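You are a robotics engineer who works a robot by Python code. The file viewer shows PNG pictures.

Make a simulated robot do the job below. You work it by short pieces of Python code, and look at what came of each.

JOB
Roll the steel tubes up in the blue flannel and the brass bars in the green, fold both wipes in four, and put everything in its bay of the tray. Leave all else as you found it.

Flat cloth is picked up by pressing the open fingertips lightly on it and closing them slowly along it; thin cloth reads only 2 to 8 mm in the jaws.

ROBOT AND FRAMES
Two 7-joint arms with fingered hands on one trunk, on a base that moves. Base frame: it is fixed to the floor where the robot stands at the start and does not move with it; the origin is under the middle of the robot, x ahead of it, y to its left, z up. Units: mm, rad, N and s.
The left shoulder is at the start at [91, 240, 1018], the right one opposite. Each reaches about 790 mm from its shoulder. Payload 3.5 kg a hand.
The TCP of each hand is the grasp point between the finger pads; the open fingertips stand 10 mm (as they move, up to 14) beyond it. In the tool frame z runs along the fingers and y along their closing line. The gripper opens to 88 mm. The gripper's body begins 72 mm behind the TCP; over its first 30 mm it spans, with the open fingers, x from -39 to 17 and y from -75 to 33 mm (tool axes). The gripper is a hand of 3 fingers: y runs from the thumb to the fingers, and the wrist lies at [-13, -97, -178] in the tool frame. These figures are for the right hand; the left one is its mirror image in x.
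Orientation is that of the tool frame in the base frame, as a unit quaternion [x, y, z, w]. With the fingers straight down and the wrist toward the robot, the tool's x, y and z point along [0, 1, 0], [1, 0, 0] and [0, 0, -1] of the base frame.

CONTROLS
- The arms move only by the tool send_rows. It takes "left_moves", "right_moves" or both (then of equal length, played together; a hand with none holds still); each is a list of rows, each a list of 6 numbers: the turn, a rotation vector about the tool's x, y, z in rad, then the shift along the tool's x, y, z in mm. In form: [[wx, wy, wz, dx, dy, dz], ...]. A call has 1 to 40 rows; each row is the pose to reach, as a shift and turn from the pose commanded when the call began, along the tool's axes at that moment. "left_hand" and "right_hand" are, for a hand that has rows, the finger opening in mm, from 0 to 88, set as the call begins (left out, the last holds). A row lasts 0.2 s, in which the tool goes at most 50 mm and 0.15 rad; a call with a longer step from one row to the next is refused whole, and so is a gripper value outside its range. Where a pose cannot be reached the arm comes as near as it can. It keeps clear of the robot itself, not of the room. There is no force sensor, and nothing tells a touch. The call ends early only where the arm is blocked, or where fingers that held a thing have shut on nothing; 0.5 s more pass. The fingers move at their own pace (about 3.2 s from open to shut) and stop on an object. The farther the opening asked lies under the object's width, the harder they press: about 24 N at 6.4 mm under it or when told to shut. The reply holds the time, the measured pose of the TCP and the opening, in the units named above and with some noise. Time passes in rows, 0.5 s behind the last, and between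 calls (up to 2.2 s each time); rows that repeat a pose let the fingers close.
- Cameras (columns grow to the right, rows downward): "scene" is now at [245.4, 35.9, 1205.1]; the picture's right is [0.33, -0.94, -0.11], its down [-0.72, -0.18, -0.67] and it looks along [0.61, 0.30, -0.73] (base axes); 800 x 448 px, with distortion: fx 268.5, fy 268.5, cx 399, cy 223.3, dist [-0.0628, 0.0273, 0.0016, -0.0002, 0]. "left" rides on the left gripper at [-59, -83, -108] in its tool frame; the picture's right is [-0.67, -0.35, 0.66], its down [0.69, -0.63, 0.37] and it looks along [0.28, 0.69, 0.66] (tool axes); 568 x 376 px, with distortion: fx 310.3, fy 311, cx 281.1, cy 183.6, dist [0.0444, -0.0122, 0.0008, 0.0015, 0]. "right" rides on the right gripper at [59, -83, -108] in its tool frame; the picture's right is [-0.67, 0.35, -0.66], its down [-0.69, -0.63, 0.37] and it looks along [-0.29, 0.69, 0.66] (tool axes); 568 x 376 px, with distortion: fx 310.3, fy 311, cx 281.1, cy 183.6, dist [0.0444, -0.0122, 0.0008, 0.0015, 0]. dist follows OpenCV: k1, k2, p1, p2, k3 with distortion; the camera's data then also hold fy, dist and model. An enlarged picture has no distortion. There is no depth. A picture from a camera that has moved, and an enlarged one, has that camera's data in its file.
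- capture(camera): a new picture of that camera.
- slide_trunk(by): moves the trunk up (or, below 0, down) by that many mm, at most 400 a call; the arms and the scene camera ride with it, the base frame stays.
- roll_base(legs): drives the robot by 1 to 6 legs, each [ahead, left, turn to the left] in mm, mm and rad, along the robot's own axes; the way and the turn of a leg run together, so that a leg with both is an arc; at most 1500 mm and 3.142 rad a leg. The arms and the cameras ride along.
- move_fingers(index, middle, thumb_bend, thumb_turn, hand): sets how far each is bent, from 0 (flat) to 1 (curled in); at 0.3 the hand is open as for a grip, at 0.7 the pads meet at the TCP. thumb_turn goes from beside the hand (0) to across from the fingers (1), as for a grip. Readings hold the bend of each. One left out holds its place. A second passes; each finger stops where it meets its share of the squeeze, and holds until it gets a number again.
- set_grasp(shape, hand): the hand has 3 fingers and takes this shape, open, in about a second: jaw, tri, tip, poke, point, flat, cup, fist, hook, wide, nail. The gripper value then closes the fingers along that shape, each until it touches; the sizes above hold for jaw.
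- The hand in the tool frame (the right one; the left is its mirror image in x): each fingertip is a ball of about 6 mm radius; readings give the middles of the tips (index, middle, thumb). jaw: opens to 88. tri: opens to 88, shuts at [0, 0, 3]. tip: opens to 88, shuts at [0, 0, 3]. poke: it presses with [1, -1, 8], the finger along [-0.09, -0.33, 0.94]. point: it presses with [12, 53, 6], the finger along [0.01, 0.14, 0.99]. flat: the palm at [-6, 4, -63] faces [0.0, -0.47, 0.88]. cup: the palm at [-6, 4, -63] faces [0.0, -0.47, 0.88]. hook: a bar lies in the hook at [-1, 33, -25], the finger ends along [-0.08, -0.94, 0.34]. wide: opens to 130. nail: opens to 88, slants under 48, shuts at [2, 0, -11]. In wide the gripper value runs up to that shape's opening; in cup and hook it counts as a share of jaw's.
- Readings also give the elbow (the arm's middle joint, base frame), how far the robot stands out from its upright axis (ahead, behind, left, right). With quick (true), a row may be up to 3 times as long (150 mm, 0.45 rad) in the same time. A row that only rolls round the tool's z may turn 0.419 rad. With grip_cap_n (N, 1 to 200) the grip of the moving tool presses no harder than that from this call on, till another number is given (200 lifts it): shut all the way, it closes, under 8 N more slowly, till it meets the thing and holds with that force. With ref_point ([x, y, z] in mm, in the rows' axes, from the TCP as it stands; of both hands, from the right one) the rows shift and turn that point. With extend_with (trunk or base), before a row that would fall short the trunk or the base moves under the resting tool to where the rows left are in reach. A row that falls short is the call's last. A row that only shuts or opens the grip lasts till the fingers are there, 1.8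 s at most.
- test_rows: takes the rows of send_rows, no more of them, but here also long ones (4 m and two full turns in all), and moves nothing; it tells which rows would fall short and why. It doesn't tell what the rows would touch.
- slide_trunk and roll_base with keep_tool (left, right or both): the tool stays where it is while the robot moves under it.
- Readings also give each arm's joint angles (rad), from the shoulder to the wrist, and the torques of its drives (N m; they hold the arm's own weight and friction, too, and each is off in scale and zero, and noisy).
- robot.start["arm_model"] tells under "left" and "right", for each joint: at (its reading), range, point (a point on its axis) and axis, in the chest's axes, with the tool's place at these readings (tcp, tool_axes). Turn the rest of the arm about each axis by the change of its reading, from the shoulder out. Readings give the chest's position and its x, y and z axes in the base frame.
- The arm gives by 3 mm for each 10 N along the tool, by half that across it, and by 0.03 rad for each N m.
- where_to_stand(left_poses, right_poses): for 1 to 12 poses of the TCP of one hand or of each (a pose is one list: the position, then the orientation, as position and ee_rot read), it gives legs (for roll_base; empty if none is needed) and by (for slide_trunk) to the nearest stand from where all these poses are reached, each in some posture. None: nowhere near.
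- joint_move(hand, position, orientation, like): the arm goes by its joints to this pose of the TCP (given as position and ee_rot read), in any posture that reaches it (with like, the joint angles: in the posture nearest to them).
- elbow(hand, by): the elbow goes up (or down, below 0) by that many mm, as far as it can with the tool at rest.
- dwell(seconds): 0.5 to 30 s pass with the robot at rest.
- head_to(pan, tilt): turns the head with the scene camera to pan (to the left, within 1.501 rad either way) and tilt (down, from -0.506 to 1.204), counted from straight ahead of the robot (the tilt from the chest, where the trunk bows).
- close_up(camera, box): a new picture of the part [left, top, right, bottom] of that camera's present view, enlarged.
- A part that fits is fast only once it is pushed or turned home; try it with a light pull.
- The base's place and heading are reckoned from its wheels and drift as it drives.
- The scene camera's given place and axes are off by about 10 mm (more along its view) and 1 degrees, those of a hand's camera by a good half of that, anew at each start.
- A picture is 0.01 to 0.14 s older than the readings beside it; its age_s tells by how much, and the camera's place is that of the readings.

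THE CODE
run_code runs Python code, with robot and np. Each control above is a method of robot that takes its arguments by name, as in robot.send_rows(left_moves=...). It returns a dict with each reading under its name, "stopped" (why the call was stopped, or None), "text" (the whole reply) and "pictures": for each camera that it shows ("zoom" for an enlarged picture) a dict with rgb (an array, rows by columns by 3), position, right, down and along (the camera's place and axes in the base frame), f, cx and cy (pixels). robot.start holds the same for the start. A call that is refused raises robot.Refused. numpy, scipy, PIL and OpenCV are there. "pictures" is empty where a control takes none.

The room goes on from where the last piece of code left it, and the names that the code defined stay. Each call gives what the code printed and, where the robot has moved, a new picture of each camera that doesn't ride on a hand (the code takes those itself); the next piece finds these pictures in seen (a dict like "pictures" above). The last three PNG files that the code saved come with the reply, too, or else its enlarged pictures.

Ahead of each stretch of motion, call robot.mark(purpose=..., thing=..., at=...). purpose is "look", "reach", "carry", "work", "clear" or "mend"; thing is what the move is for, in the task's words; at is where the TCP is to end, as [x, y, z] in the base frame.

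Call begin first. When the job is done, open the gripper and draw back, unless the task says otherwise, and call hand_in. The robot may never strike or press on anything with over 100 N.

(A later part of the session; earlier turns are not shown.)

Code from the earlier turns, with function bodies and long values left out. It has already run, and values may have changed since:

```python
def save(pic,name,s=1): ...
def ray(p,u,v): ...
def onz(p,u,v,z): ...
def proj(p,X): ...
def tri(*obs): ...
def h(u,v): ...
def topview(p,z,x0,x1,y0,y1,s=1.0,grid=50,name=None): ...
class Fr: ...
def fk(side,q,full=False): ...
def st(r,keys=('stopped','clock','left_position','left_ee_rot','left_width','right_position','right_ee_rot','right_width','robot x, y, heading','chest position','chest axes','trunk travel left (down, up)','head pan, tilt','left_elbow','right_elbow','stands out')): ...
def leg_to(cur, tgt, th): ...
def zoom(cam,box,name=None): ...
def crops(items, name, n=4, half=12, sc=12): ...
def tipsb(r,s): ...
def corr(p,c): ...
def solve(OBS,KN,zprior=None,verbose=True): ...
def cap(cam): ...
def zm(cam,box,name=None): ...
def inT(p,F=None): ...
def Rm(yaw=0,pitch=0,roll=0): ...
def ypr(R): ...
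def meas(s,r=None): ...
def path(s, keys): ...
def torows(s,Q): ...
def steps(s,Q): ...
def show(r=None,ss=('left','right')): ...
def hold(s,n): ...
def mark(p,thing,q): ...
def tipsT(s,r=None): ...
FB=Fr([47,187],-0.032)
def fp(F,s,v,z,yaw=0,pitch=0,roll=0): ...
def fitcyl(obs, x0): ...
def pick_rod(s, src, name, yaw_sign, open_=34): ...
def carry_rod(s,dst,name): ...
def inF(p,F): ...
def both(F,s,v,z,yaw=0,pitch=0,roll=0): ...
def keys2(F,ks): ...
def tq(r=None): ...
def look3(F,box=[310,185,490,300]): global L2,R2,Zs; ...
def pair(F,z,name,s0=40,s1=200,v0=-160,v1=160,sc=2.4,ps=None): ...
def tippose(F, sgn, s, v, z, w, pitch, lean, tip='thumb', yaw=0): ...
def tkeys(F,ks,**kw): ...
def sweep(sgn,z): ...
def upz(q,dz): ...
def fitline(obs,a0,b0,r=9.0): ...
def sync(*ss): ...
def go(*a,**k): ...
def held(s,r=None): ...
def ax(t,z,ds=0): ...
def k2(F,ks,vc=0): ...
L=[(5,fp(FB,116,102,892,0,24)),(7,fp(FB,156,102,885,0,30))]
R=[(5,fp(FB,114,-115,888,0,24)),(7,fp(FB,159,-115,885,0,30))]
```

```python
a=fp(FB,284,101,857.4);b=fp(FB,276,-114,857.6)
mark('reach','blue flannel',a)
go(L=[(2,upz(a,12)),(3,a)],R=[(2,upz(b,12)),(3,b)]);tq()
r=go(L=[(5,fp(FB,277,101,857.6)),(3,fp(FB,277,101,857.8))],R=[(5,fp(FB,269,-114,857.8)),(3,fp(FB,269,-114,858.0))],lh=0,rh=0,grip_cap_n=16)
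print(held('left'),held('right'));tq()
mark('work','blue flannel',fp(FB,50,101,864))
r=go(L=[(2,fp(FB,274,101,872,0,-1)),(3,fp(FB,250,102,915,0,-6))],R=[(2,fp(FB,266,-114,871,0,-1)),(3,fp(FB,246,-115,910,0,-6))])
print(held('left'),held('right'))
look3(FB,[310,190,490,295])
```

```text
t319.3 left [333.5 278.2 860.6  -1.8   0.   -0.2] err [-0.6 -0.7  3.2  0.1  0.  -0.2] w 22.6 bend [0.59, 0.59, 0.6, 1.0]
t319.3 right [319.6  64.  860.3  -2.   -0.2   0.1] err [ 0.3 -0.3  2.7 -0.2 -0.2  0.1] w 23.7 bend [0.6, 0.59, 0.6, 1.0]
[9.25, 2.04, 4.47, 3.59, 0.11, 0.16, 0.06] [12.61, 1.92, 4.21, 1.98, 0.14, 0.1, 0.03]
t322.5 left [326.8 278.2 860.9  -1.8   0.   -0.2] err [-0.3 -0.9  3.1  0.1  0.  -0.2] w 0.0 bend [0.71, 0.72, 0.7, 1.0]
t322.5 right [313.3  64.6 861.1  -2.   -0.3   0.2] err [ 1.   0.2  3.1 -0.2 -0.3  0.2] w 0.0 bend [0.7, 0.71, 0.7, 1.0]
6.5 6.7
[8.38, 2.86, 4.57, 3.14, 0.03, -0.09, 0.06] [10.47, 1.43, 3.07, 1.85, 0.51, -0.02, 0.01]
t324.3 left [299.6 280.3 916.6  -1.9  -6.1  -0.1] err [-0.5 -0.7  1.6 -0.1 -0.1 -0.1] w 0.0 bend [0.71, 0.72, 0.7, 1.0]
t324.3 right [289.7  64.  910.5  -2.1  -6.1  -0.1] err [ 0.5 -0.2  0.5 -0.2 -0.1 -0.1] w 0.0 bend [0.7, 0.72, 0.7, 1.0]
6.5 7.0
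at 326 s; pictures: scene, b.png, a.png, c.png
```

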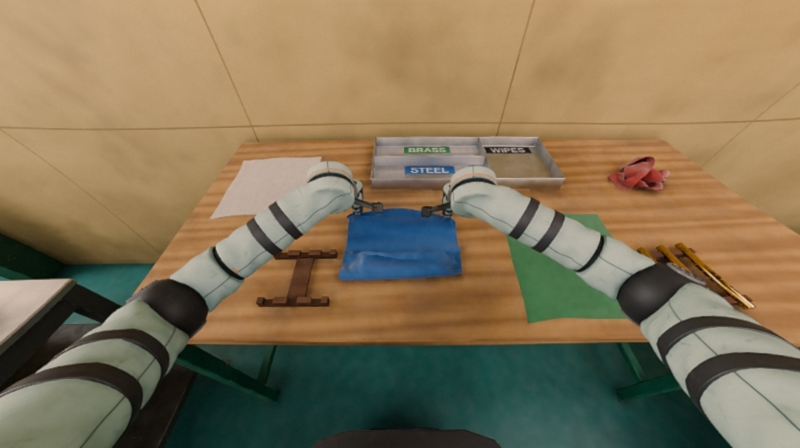

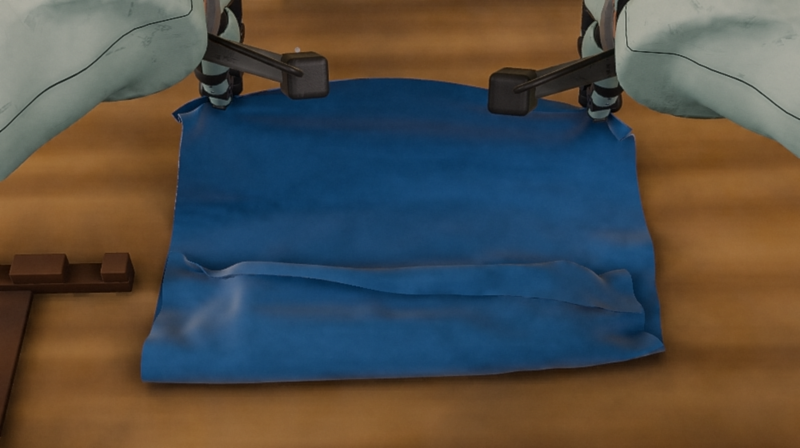

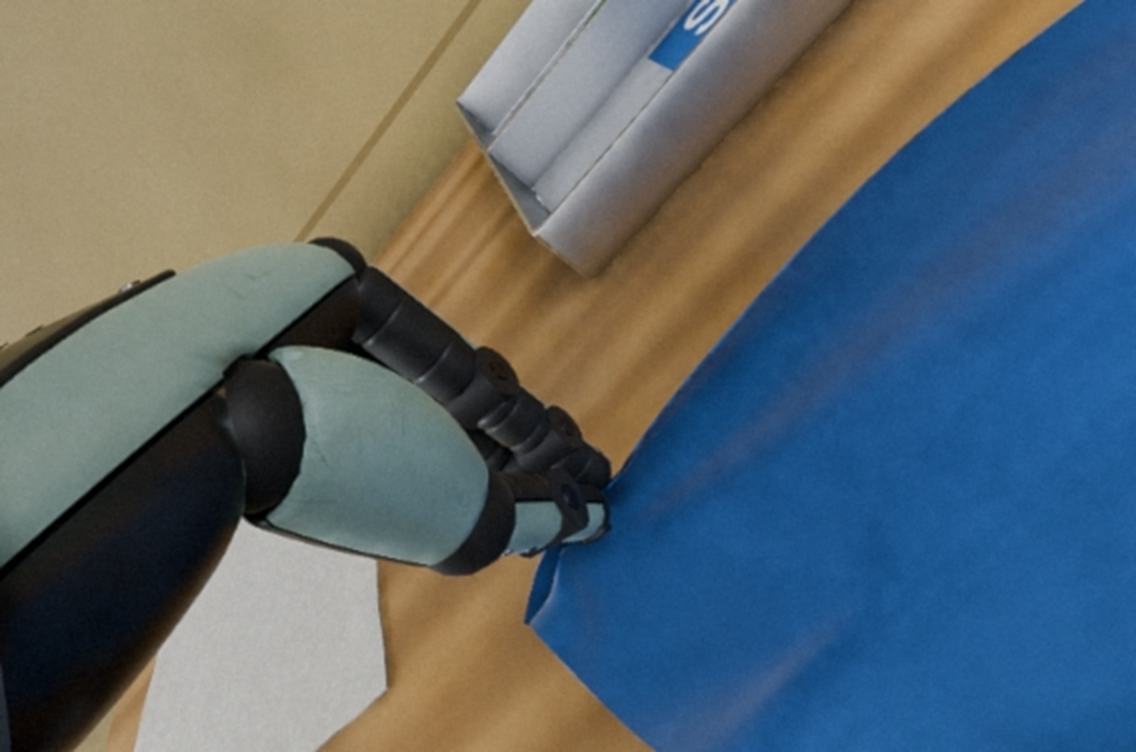

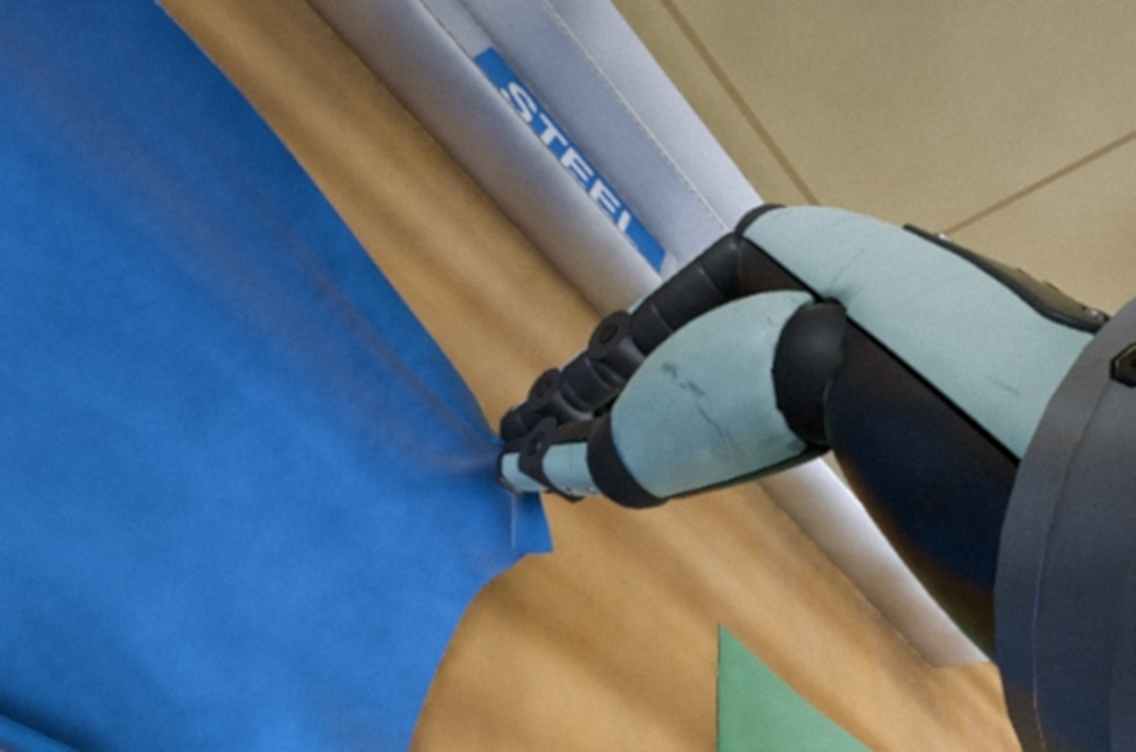

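```python
L=[(3,fp(FB,203,104,950,0,-10)),(2,fp(FB,152,104,962,0,-13)),(2,fp(FB,102,104,950,0,-16)),(3,fp(FB,63,104,916,0,-20)),(4,fp(FB,47,104,874,0,-24))]
R=[(3,fp(FB,205,-116,935,0,-10)),(2,fp(FB,163,-116,945,0,-13)),(2,fp(FB,122,-116,935,0,-16)),(3,fp(FB,90,-116,908,0,-20)),(4,fp(FB,76,-116,874,0,-24))]
r=go(L=L,R=R);print(held('left'),held('right'));tq()
look3(FB,[310,215,490,320])
```

```text
t331.7 left [ 96.7 288.3 874.9  -1.5 -23.9  -0.2] err [-0.6 -1.1  0.9  0.3  0.1 -0.2] w 0.0 bend [0.71, 0.72, 0.7, 1.0]
t331.7 right [119.4  69.5 874.1  -1.8 -24.1  -0.1] err [ 0.2  0.8  0.1  0.1 -0.1 -0.1] w 0.0 bend [0.7, 0.73, 0.7, 1.0]
6.5 1.5
[4.69, 3.04, 5.04, 4.97, -0.23, -0.17, 0.05] [7.84, 2.93, 4.56, 3.63, -0.39, -0.35, 0.03]
at 332 s; pictures: scene, b.png, a.png, c.png
```

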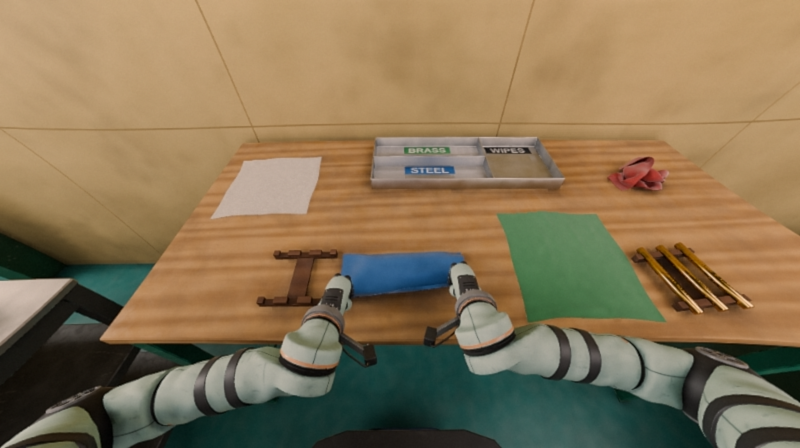

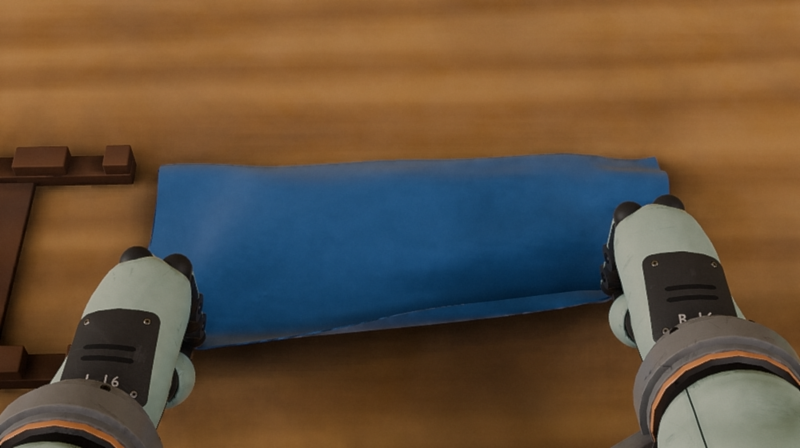

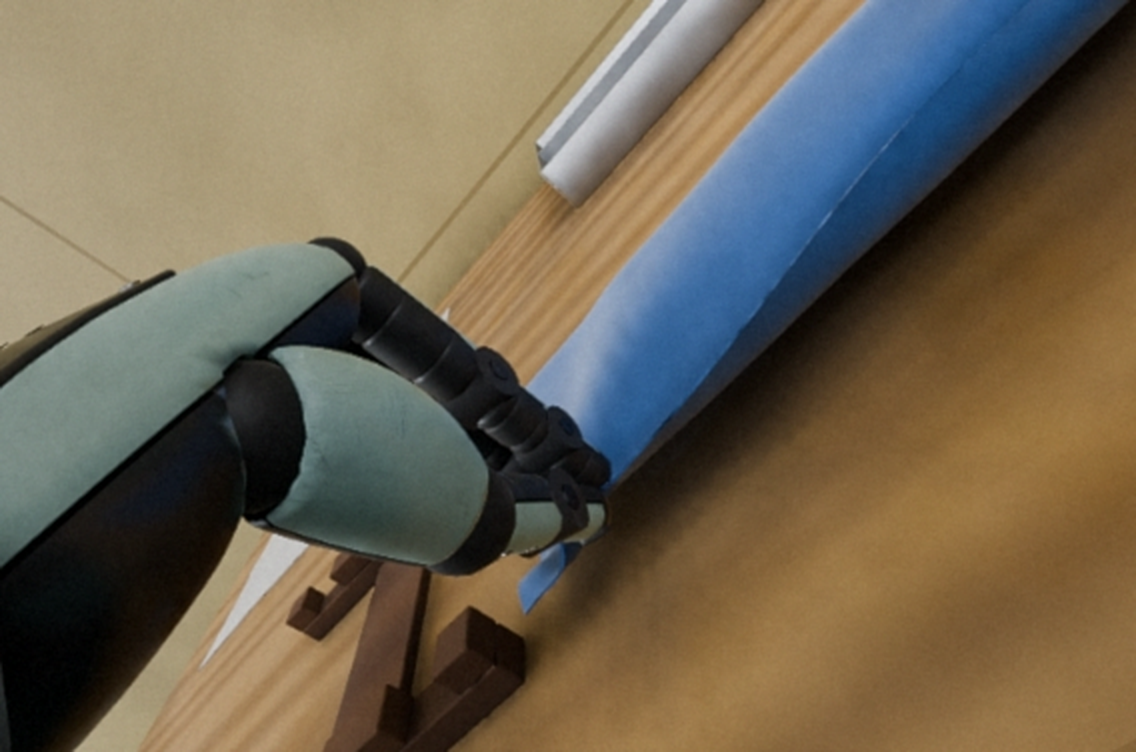

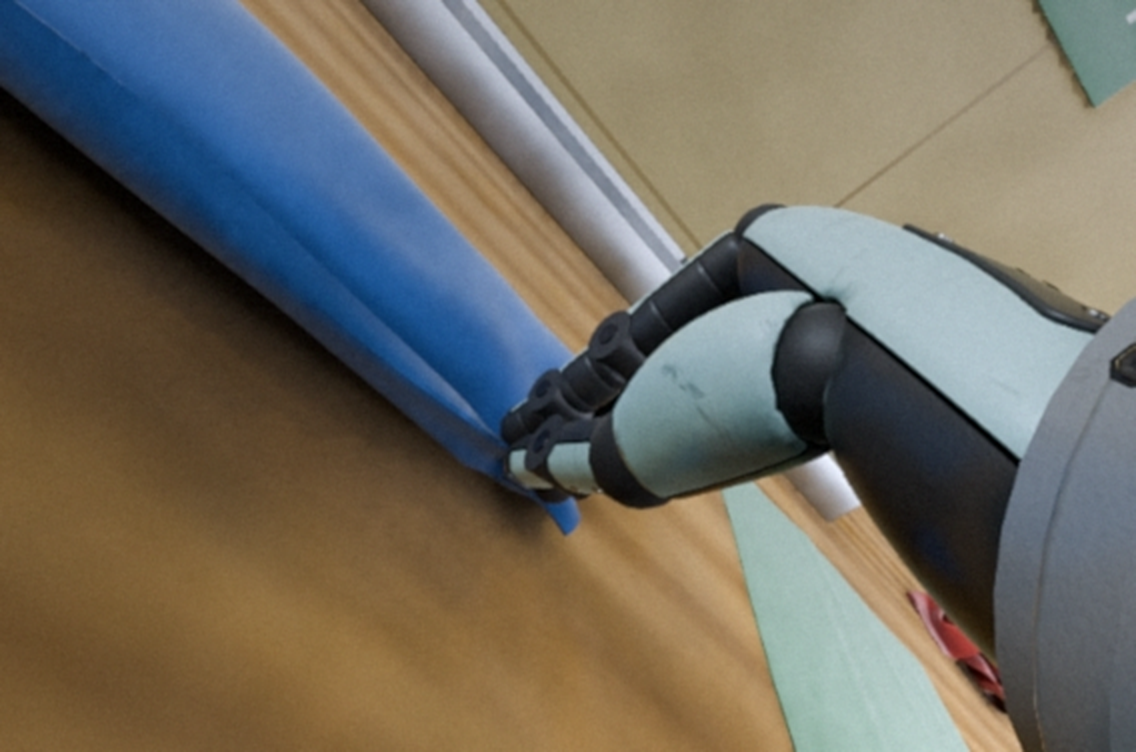

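```python
pair(FB,864,'b.png',20,200,-160,160,2.2)
Za=zm('right',[0,0,290,280],'c.png');Zb=zm('left',[260,0,568,310],'a.png')
```

```text
at 332 s; pictures: b.png, c.png, a.png
```

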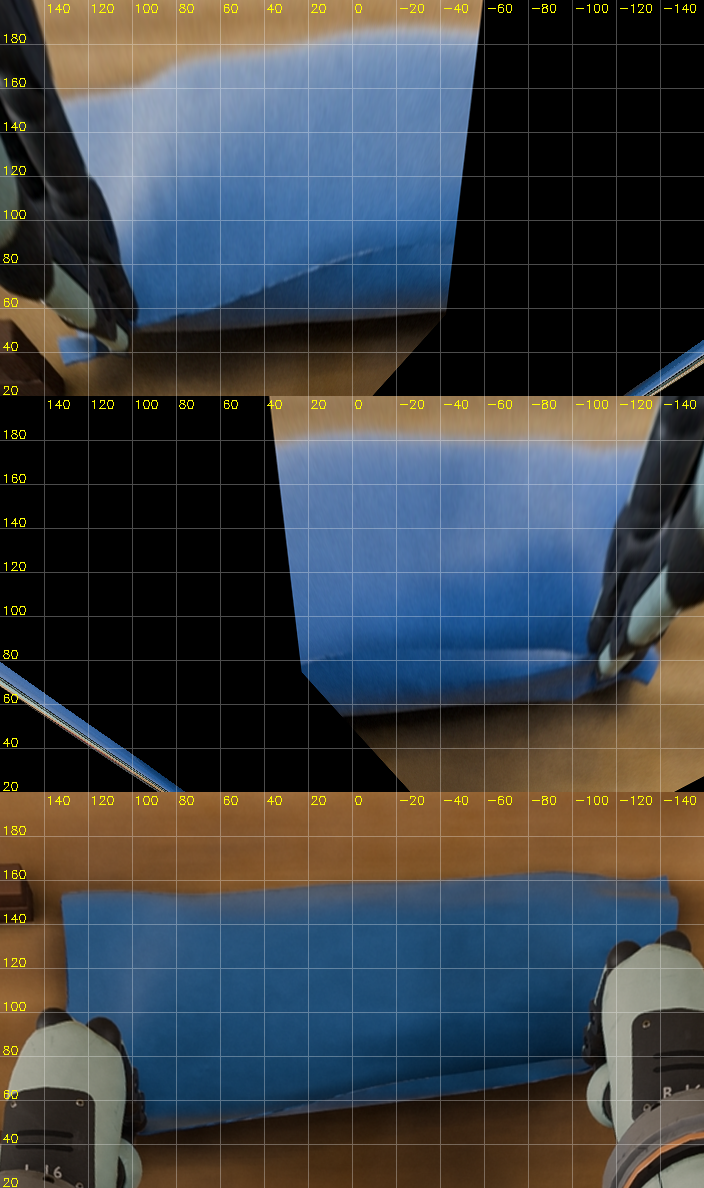

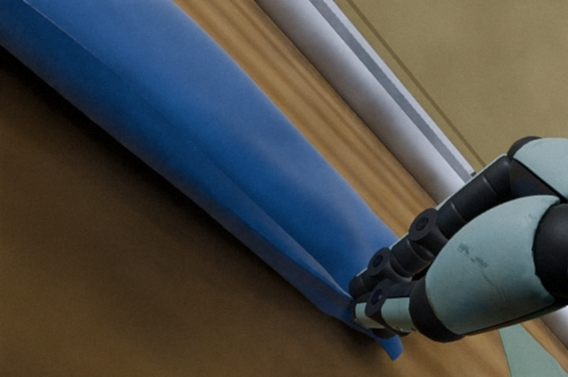

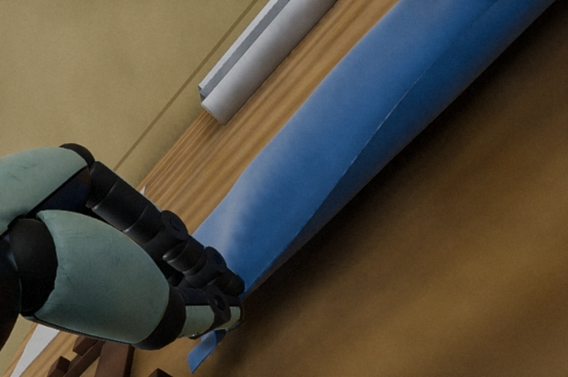

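```python
go(L=[(3,fp(FB,46,104,866,0,-26))],R=[(3,fp(FB,75,-116,866,0,-26))],quiet=True)
mark('clear','blue flannel',fp(FB,30,104,890))
go(L=[(2,fp(FB,45,104,868,0,-26)),(2,fp(FB,33,104,869,0,-26))],R=[(2,fp(FB,74,-116,868,0,-26)),(2,fp(FB,62,-116,869,0,-26))],lh=15,rh=15,quiet=True)
mark('reach','blue flannel',fp(FB,112,60,880))
r=go(L=[(3,fp(FB,32,100,892,0,-20,-2)),(6,fp(FB,108,60,902,3,0,-10))],R=[(3,fp(FB,60,-112,892,0,-20,2)),(6,fp(FB,118,-72,902,3,0,10))])
look3(FB,[310,215,490,320])
pair(FB,864,'c.png',20,200,-160,160,2.2)
```

```text
t336.9 left [155.8 242.5 903.7   1.3   0.2 -10.1] err [-1.1 -1.   1.7  0.2  0.2 -0.1] w 15.9 bend [0.62, 0.63, 0.62, 1.0]
t336.9 right [163.1 111.3 902.5   1.2  -0.2   9.7] err [ 0.5  0.   0.5  0.  -0.2 -0.3] w 15.2 bend [0.63, 0.63, 0.63, 1.0]
at 337 s; pictures: scene, b.png, a.png, c.png
```

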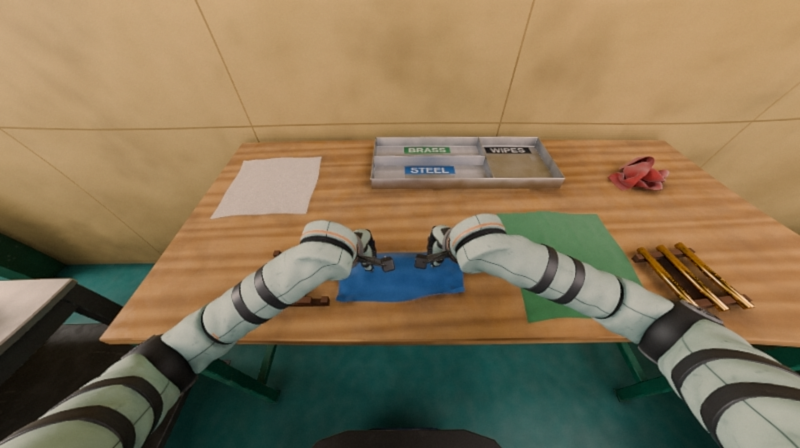

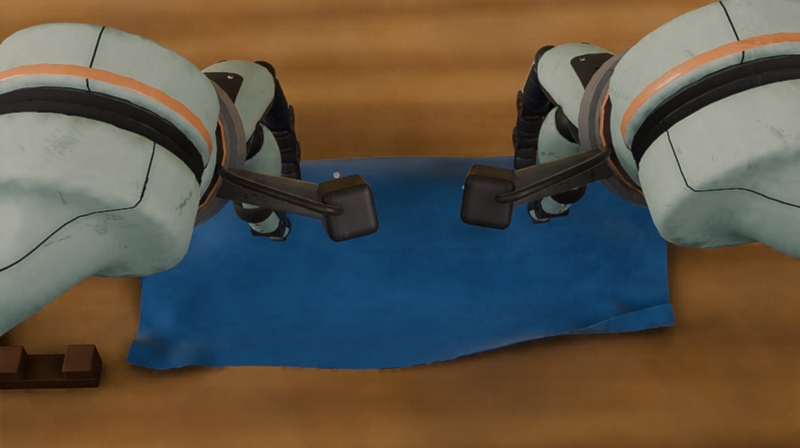

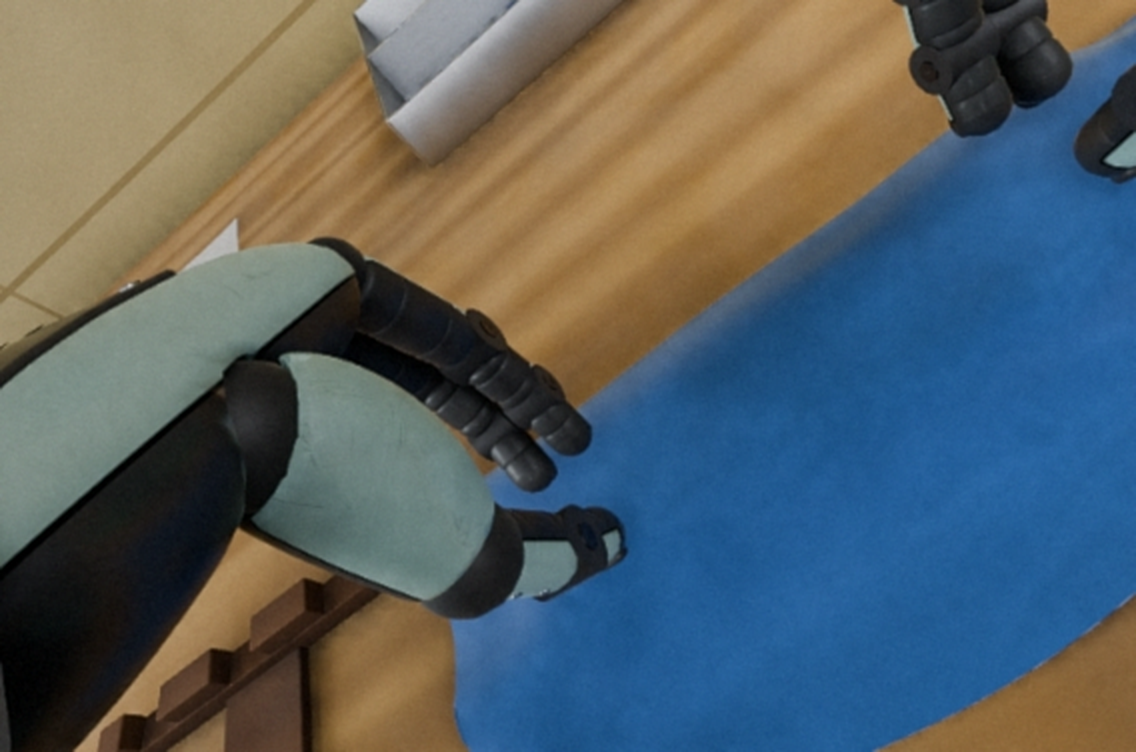

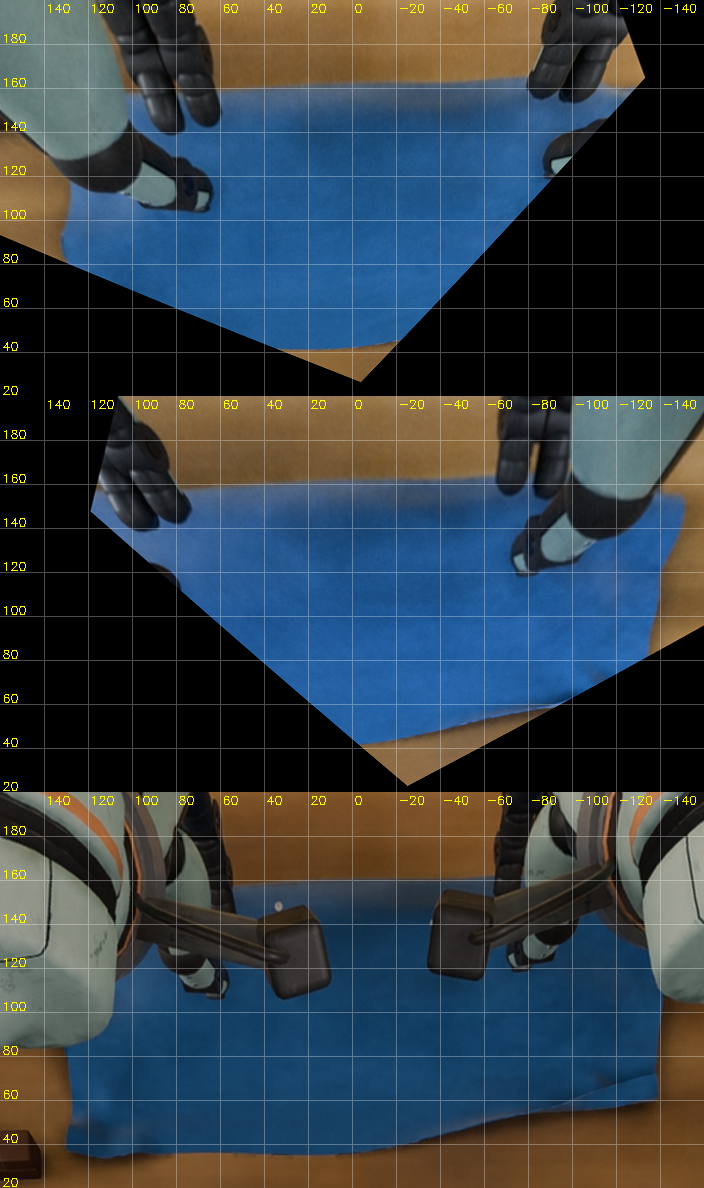

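```python
tq()
a=fp(FB,114,60,879,3,0,-10);b=fp(FB,123,-72,879.5,3,0,10)
mark('reach','blue flannel',a)
r=go(L=[(2,upz(a,7)),(3,a)],R=[(2,upz(b,7)),(3,b)]);tq()
print(FB.t(tipsT('left')).round(1),FB.t(tipsT('right')).round(1))
look3(FB,[310,215,490,320])
```

```text
[7.15, 1.42, 5.81, 4.46, -0.05, 0.09, 0.13] [10.5, 2.44, 5.15, 3.07, -0.27, 0.14, 0.03]
t338.1 left [162.  242.5 881.3   1.3  -0.  -10.1] err [-0.9 -0.8  2.3  0.1 -0.  -0.1] w 16.3 bend [0.62, 0.64, 0.62, 1.0]
t338.1 right [168.3 110.9 881.7   1.1  -0.4   9.7] err [ 0.7 -0.2  2.2 -0.1 -0.4 -0.3] w 15.5 bend [0.64, 0.64, 0.63, 1.0]
[5.89, 1.69, 4.21, 3.86, 0.08, 0.11, 0.08] [9.56, 1.78, 4.01, 2.08, 0.13, 0.08, 0.04]
[[127.3  54.4 878.5]
 [126.   67.5 876.9]
 [ 99.4  58.1 878.9]] [[136.1 -65.4 879.5]
 [137.  -81.1 878. ]
 [109.  -72.8 879.4]]
at 338 s; pictures: scene, b.png, a.png, c.png
```

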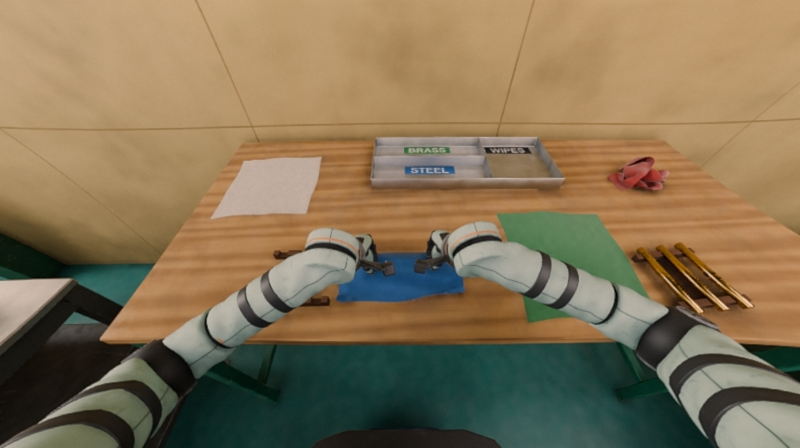

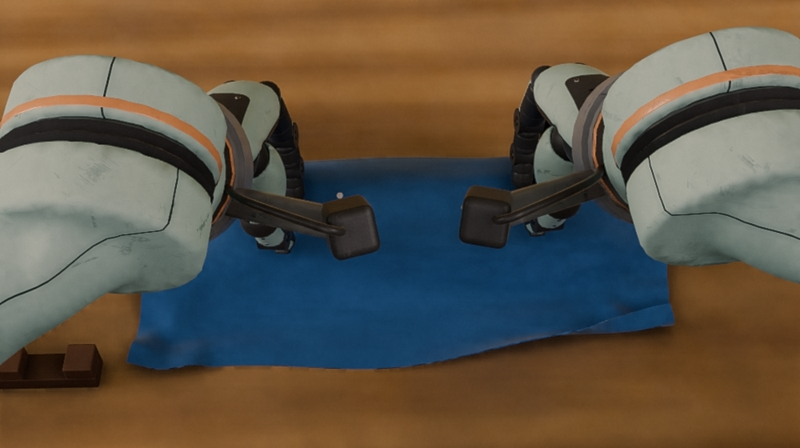

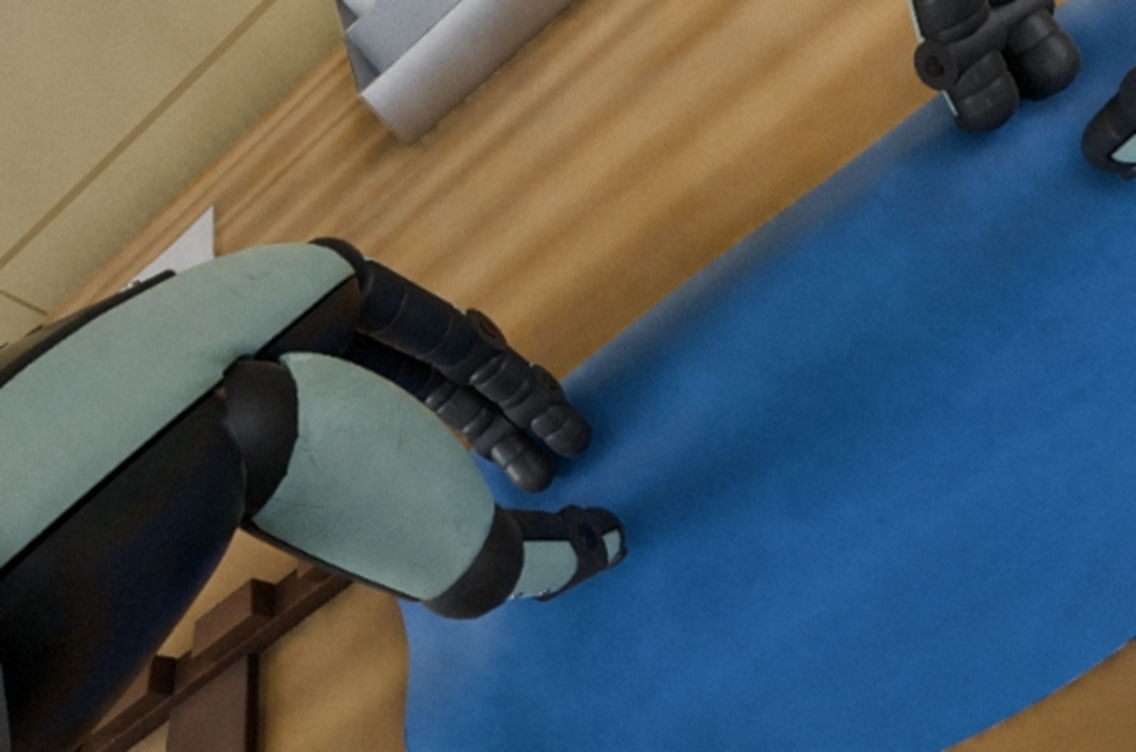

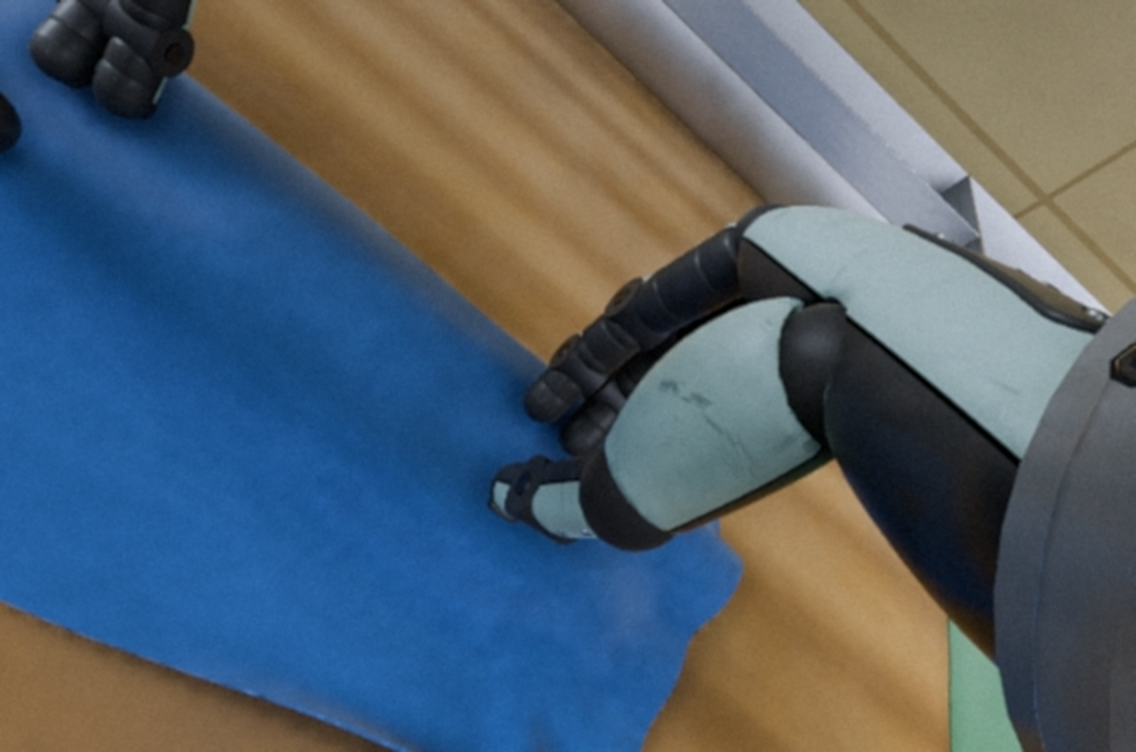

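```python
mark('work','blue flannel',fp(FB,196,60,878))
r=go(L=[(7,fp(FB,155,60,878.3,2,-8,-10))],R=[(7,fp(FB,160,-72,878.8,2,-8,10))]);tq()
print(FB.t(tipsT('left')).round(1),FB.t(tipsT('right')).round(1))
look3(FB,[310,205,490,310])
```

```text
t339.8 left [202.9 241.5 880.3   0.3  -7.8 -10. ] err [-1.  -0.5  2.   0.1  0.2  0. ] w 15.2 bend [0.62, 0.63, 0.63, 1.0]
t339.8 right [204.6 110.1 880.5   0.3  -8.2   9.9] err [-0.   0.2  1.7  0.1 -0.2 -0.1] w 16.3 bend [0.64, 0.63, 0.63, 1.0]
[7.05, 1.62, 5.3, 4.0, -0.09, 0.13, 0.1] [9.21, 2.43, 4.2, 1.91, -0.14, 0.01, 0.03]
[[168.4  54.5 879.4]
 [168.   68.9 877.5]
 [139.6  57.9 876.4]] [[174.2 -65.7 880.7]
 [174.1 -79.9 878.6]
 [145.7 -72.2 876.2]]
at 340 s; pictures: scene, b.png, a.png, c.png
```

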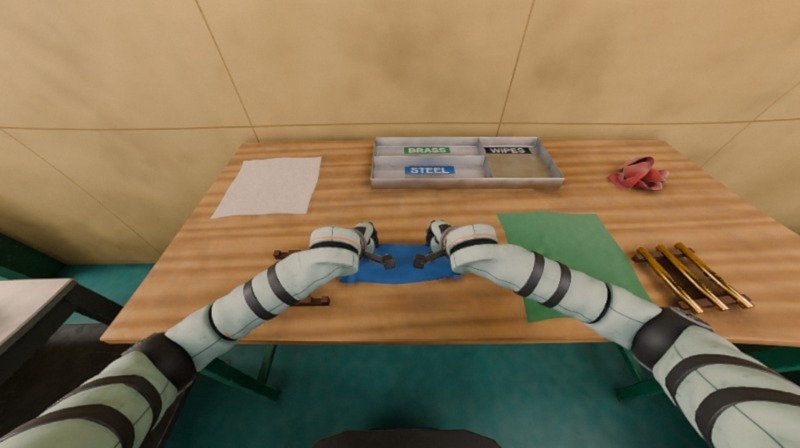

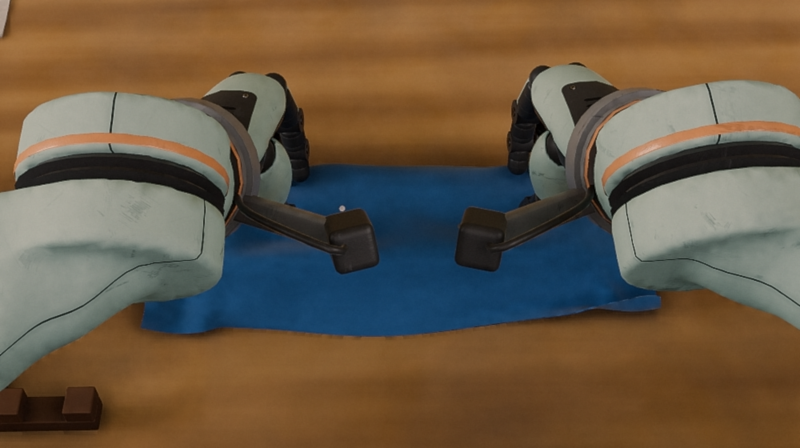

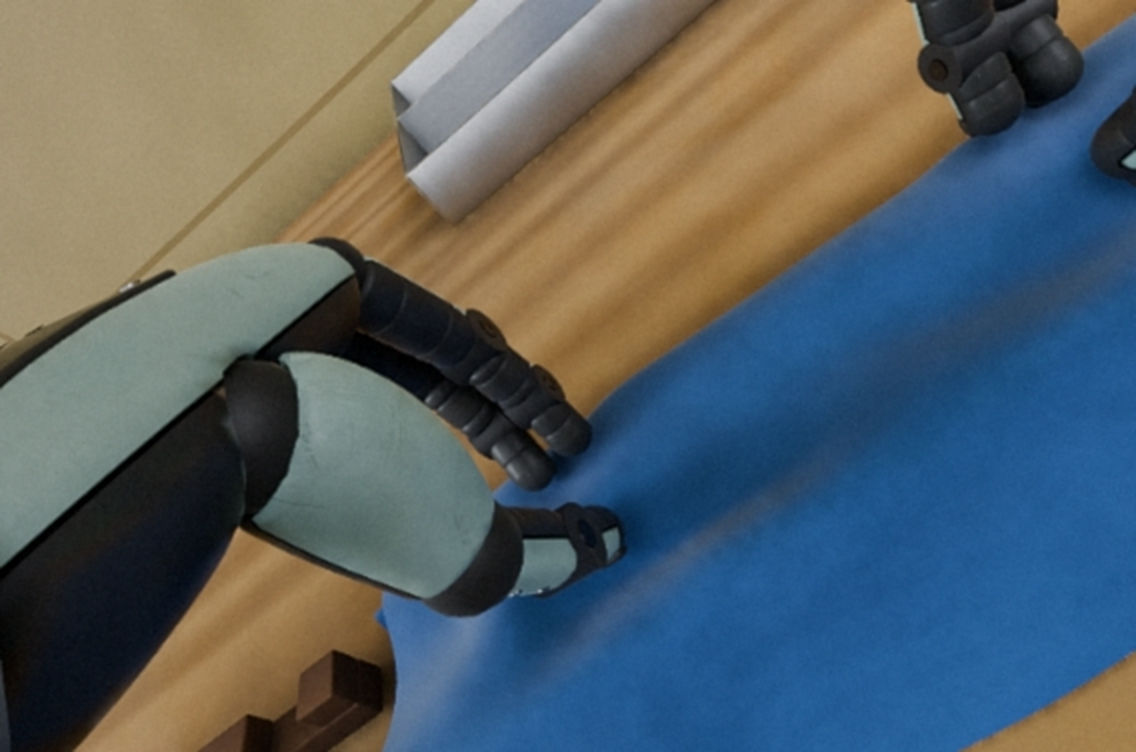

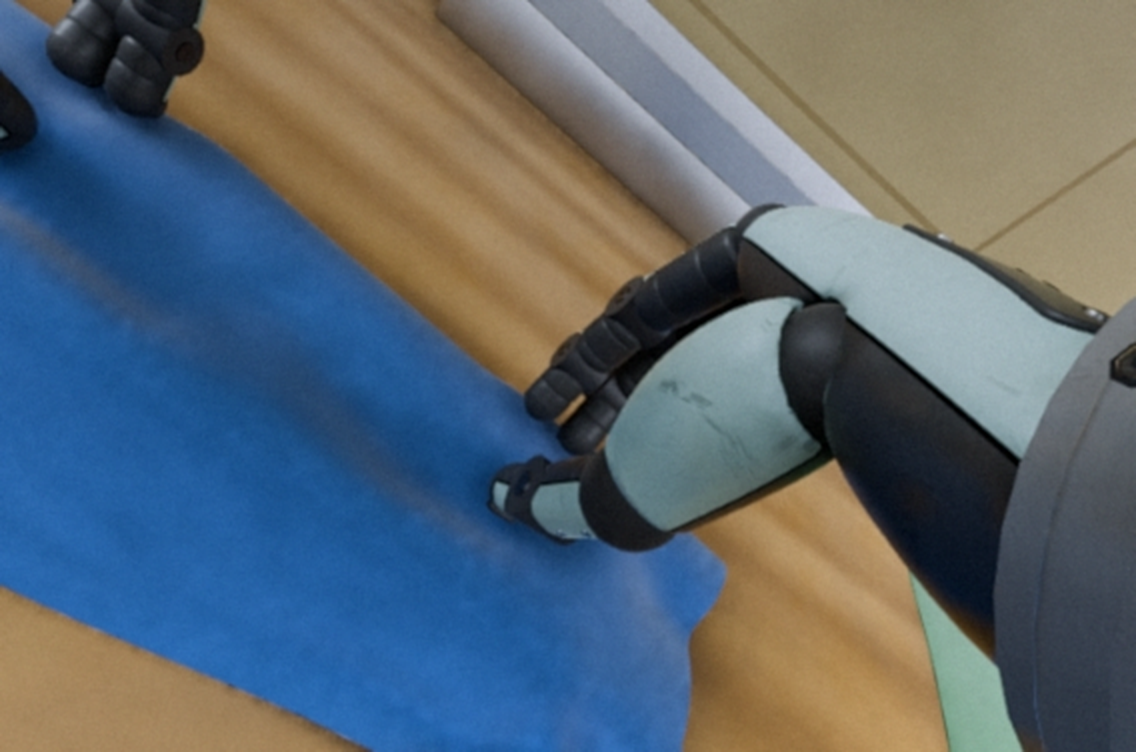

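```python
r=go(L=[(7,fp(FB,197,60,877.6,1,-10,-10))],R=[(7,fp(FB,198,-72,877.9,1,-10,10))]);tq()
print(FB.t(tipsT('left')).round(1),FB.t(tipsT('right')).round(1))
look3(FB,[310,195,490,300])
pair(FB,862,'c.png',80,240,-160,160,2.2)
```

```text
t341.6 left [244.6 240.3 881.   -0.7 -10.   -9.9] err [-1.2 -0.4  3.4  0.2 -0.   0.1] w 15.5 bend [0.62, 0.63, 0.63, 1.0]
t341.6 right [242.1 109.4 881.1  -0.7  -9.9  10.1] err [-0.5  0.7  3.2  0.1  0.1  0.1] w 15.9 bend [0.64, 0.63, 0.63, 1.0]
[7.15, 2.34, 5.2, 3.59, -0.13, 0.08, 0.1] [9.27, 2.3, 3.91, 1.58, -0.11, -0.15, -0.02]
[[210.1  54.4 880.7]
 [210.1  68.8 878.8]
 [181.5  58.3 876.6]] [[211.8 -65.5 881.7]
 [210.6 -79.6 879.5]
 [183.4 -71.4 875.8]]
at 342 s; pictures: scene, b.png, a.png, c.png
```

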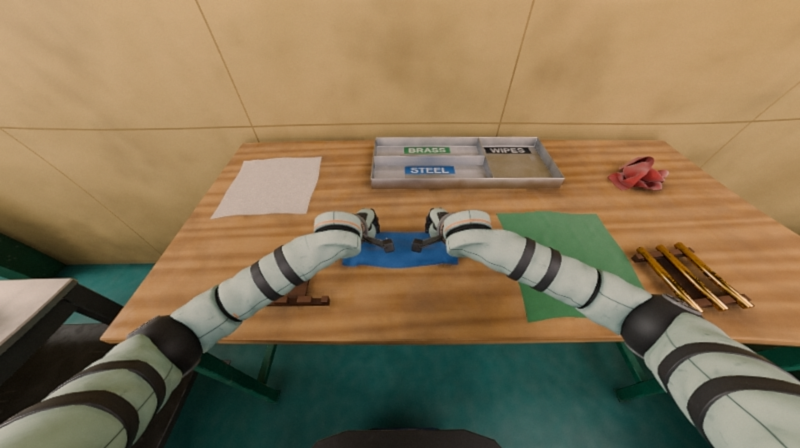

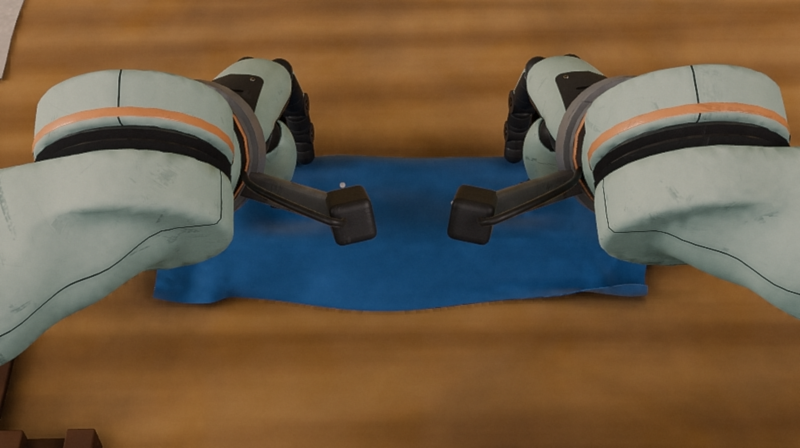

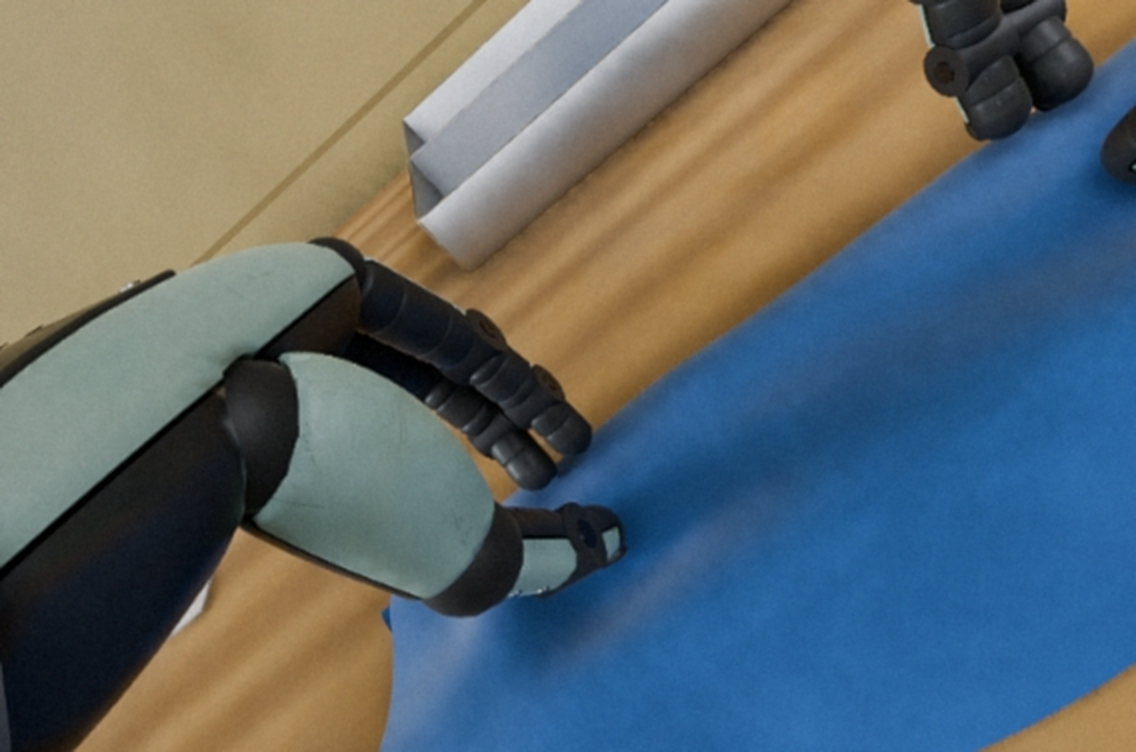

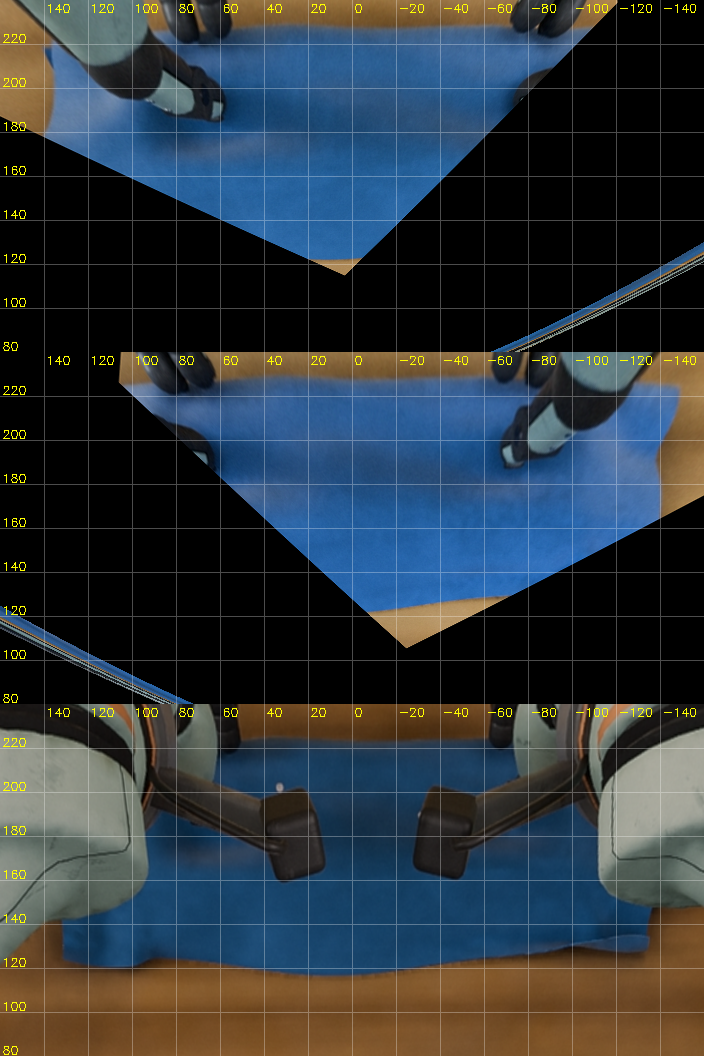

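```python
mark('work','blue flannel',fp(FB,235,60,880))
r=go(L=[(1,fp(FB,200,60,879.5,1,-10,-10)),(5,fp(FB,224,60,879.8,0,-10,-10))],R=[(1,fp(FB,201,-72,879.9,1,-10,10)),(5,fp(FB,225,-72,880.3,0,-10,10))]);tq()
print(FB.t(tipsT('left')).round(1),FB.t(tipsT('right')).round(1))
look3(FB,[310,195,490,300])
pair(FB,862,'c.png',110,270,-160,160,2.2)
```

```text
t343.7 left [272.2 239.5 882.6  -1.5  -9.8 -10.1] err [-0.6 -0.3  2.8  0.3  0.2 -0.1] w 12.9 bend [0.62, 0.63, 0.65, 1.0]
t343.7 right [270.4 107.7 881.5  -2.  -10.   10. ] err [ 0.8 -0.1  1.2 -0.2 -0.   0. ] w 15.2 bend [0.63, 0.63, 0.63, 1.0]
[7.37, 2.57, 4.73, 3.5, 0.03, 0.09, 0.06] [12.02, 1.81, 5.11, 3.08, -0.29, 0.2, 0.07]
[[237.6  54.3 882.2]
 [237.7  68.7 880.3]
 [212.4  59.5 878. ]] [[239.1 -66.5 882.5]
 [238.8 -80.6 879.9]
 [211.3 -72.1 877. ]]
at 344 s; pictures: scene, b.png, a.png, c.png
```

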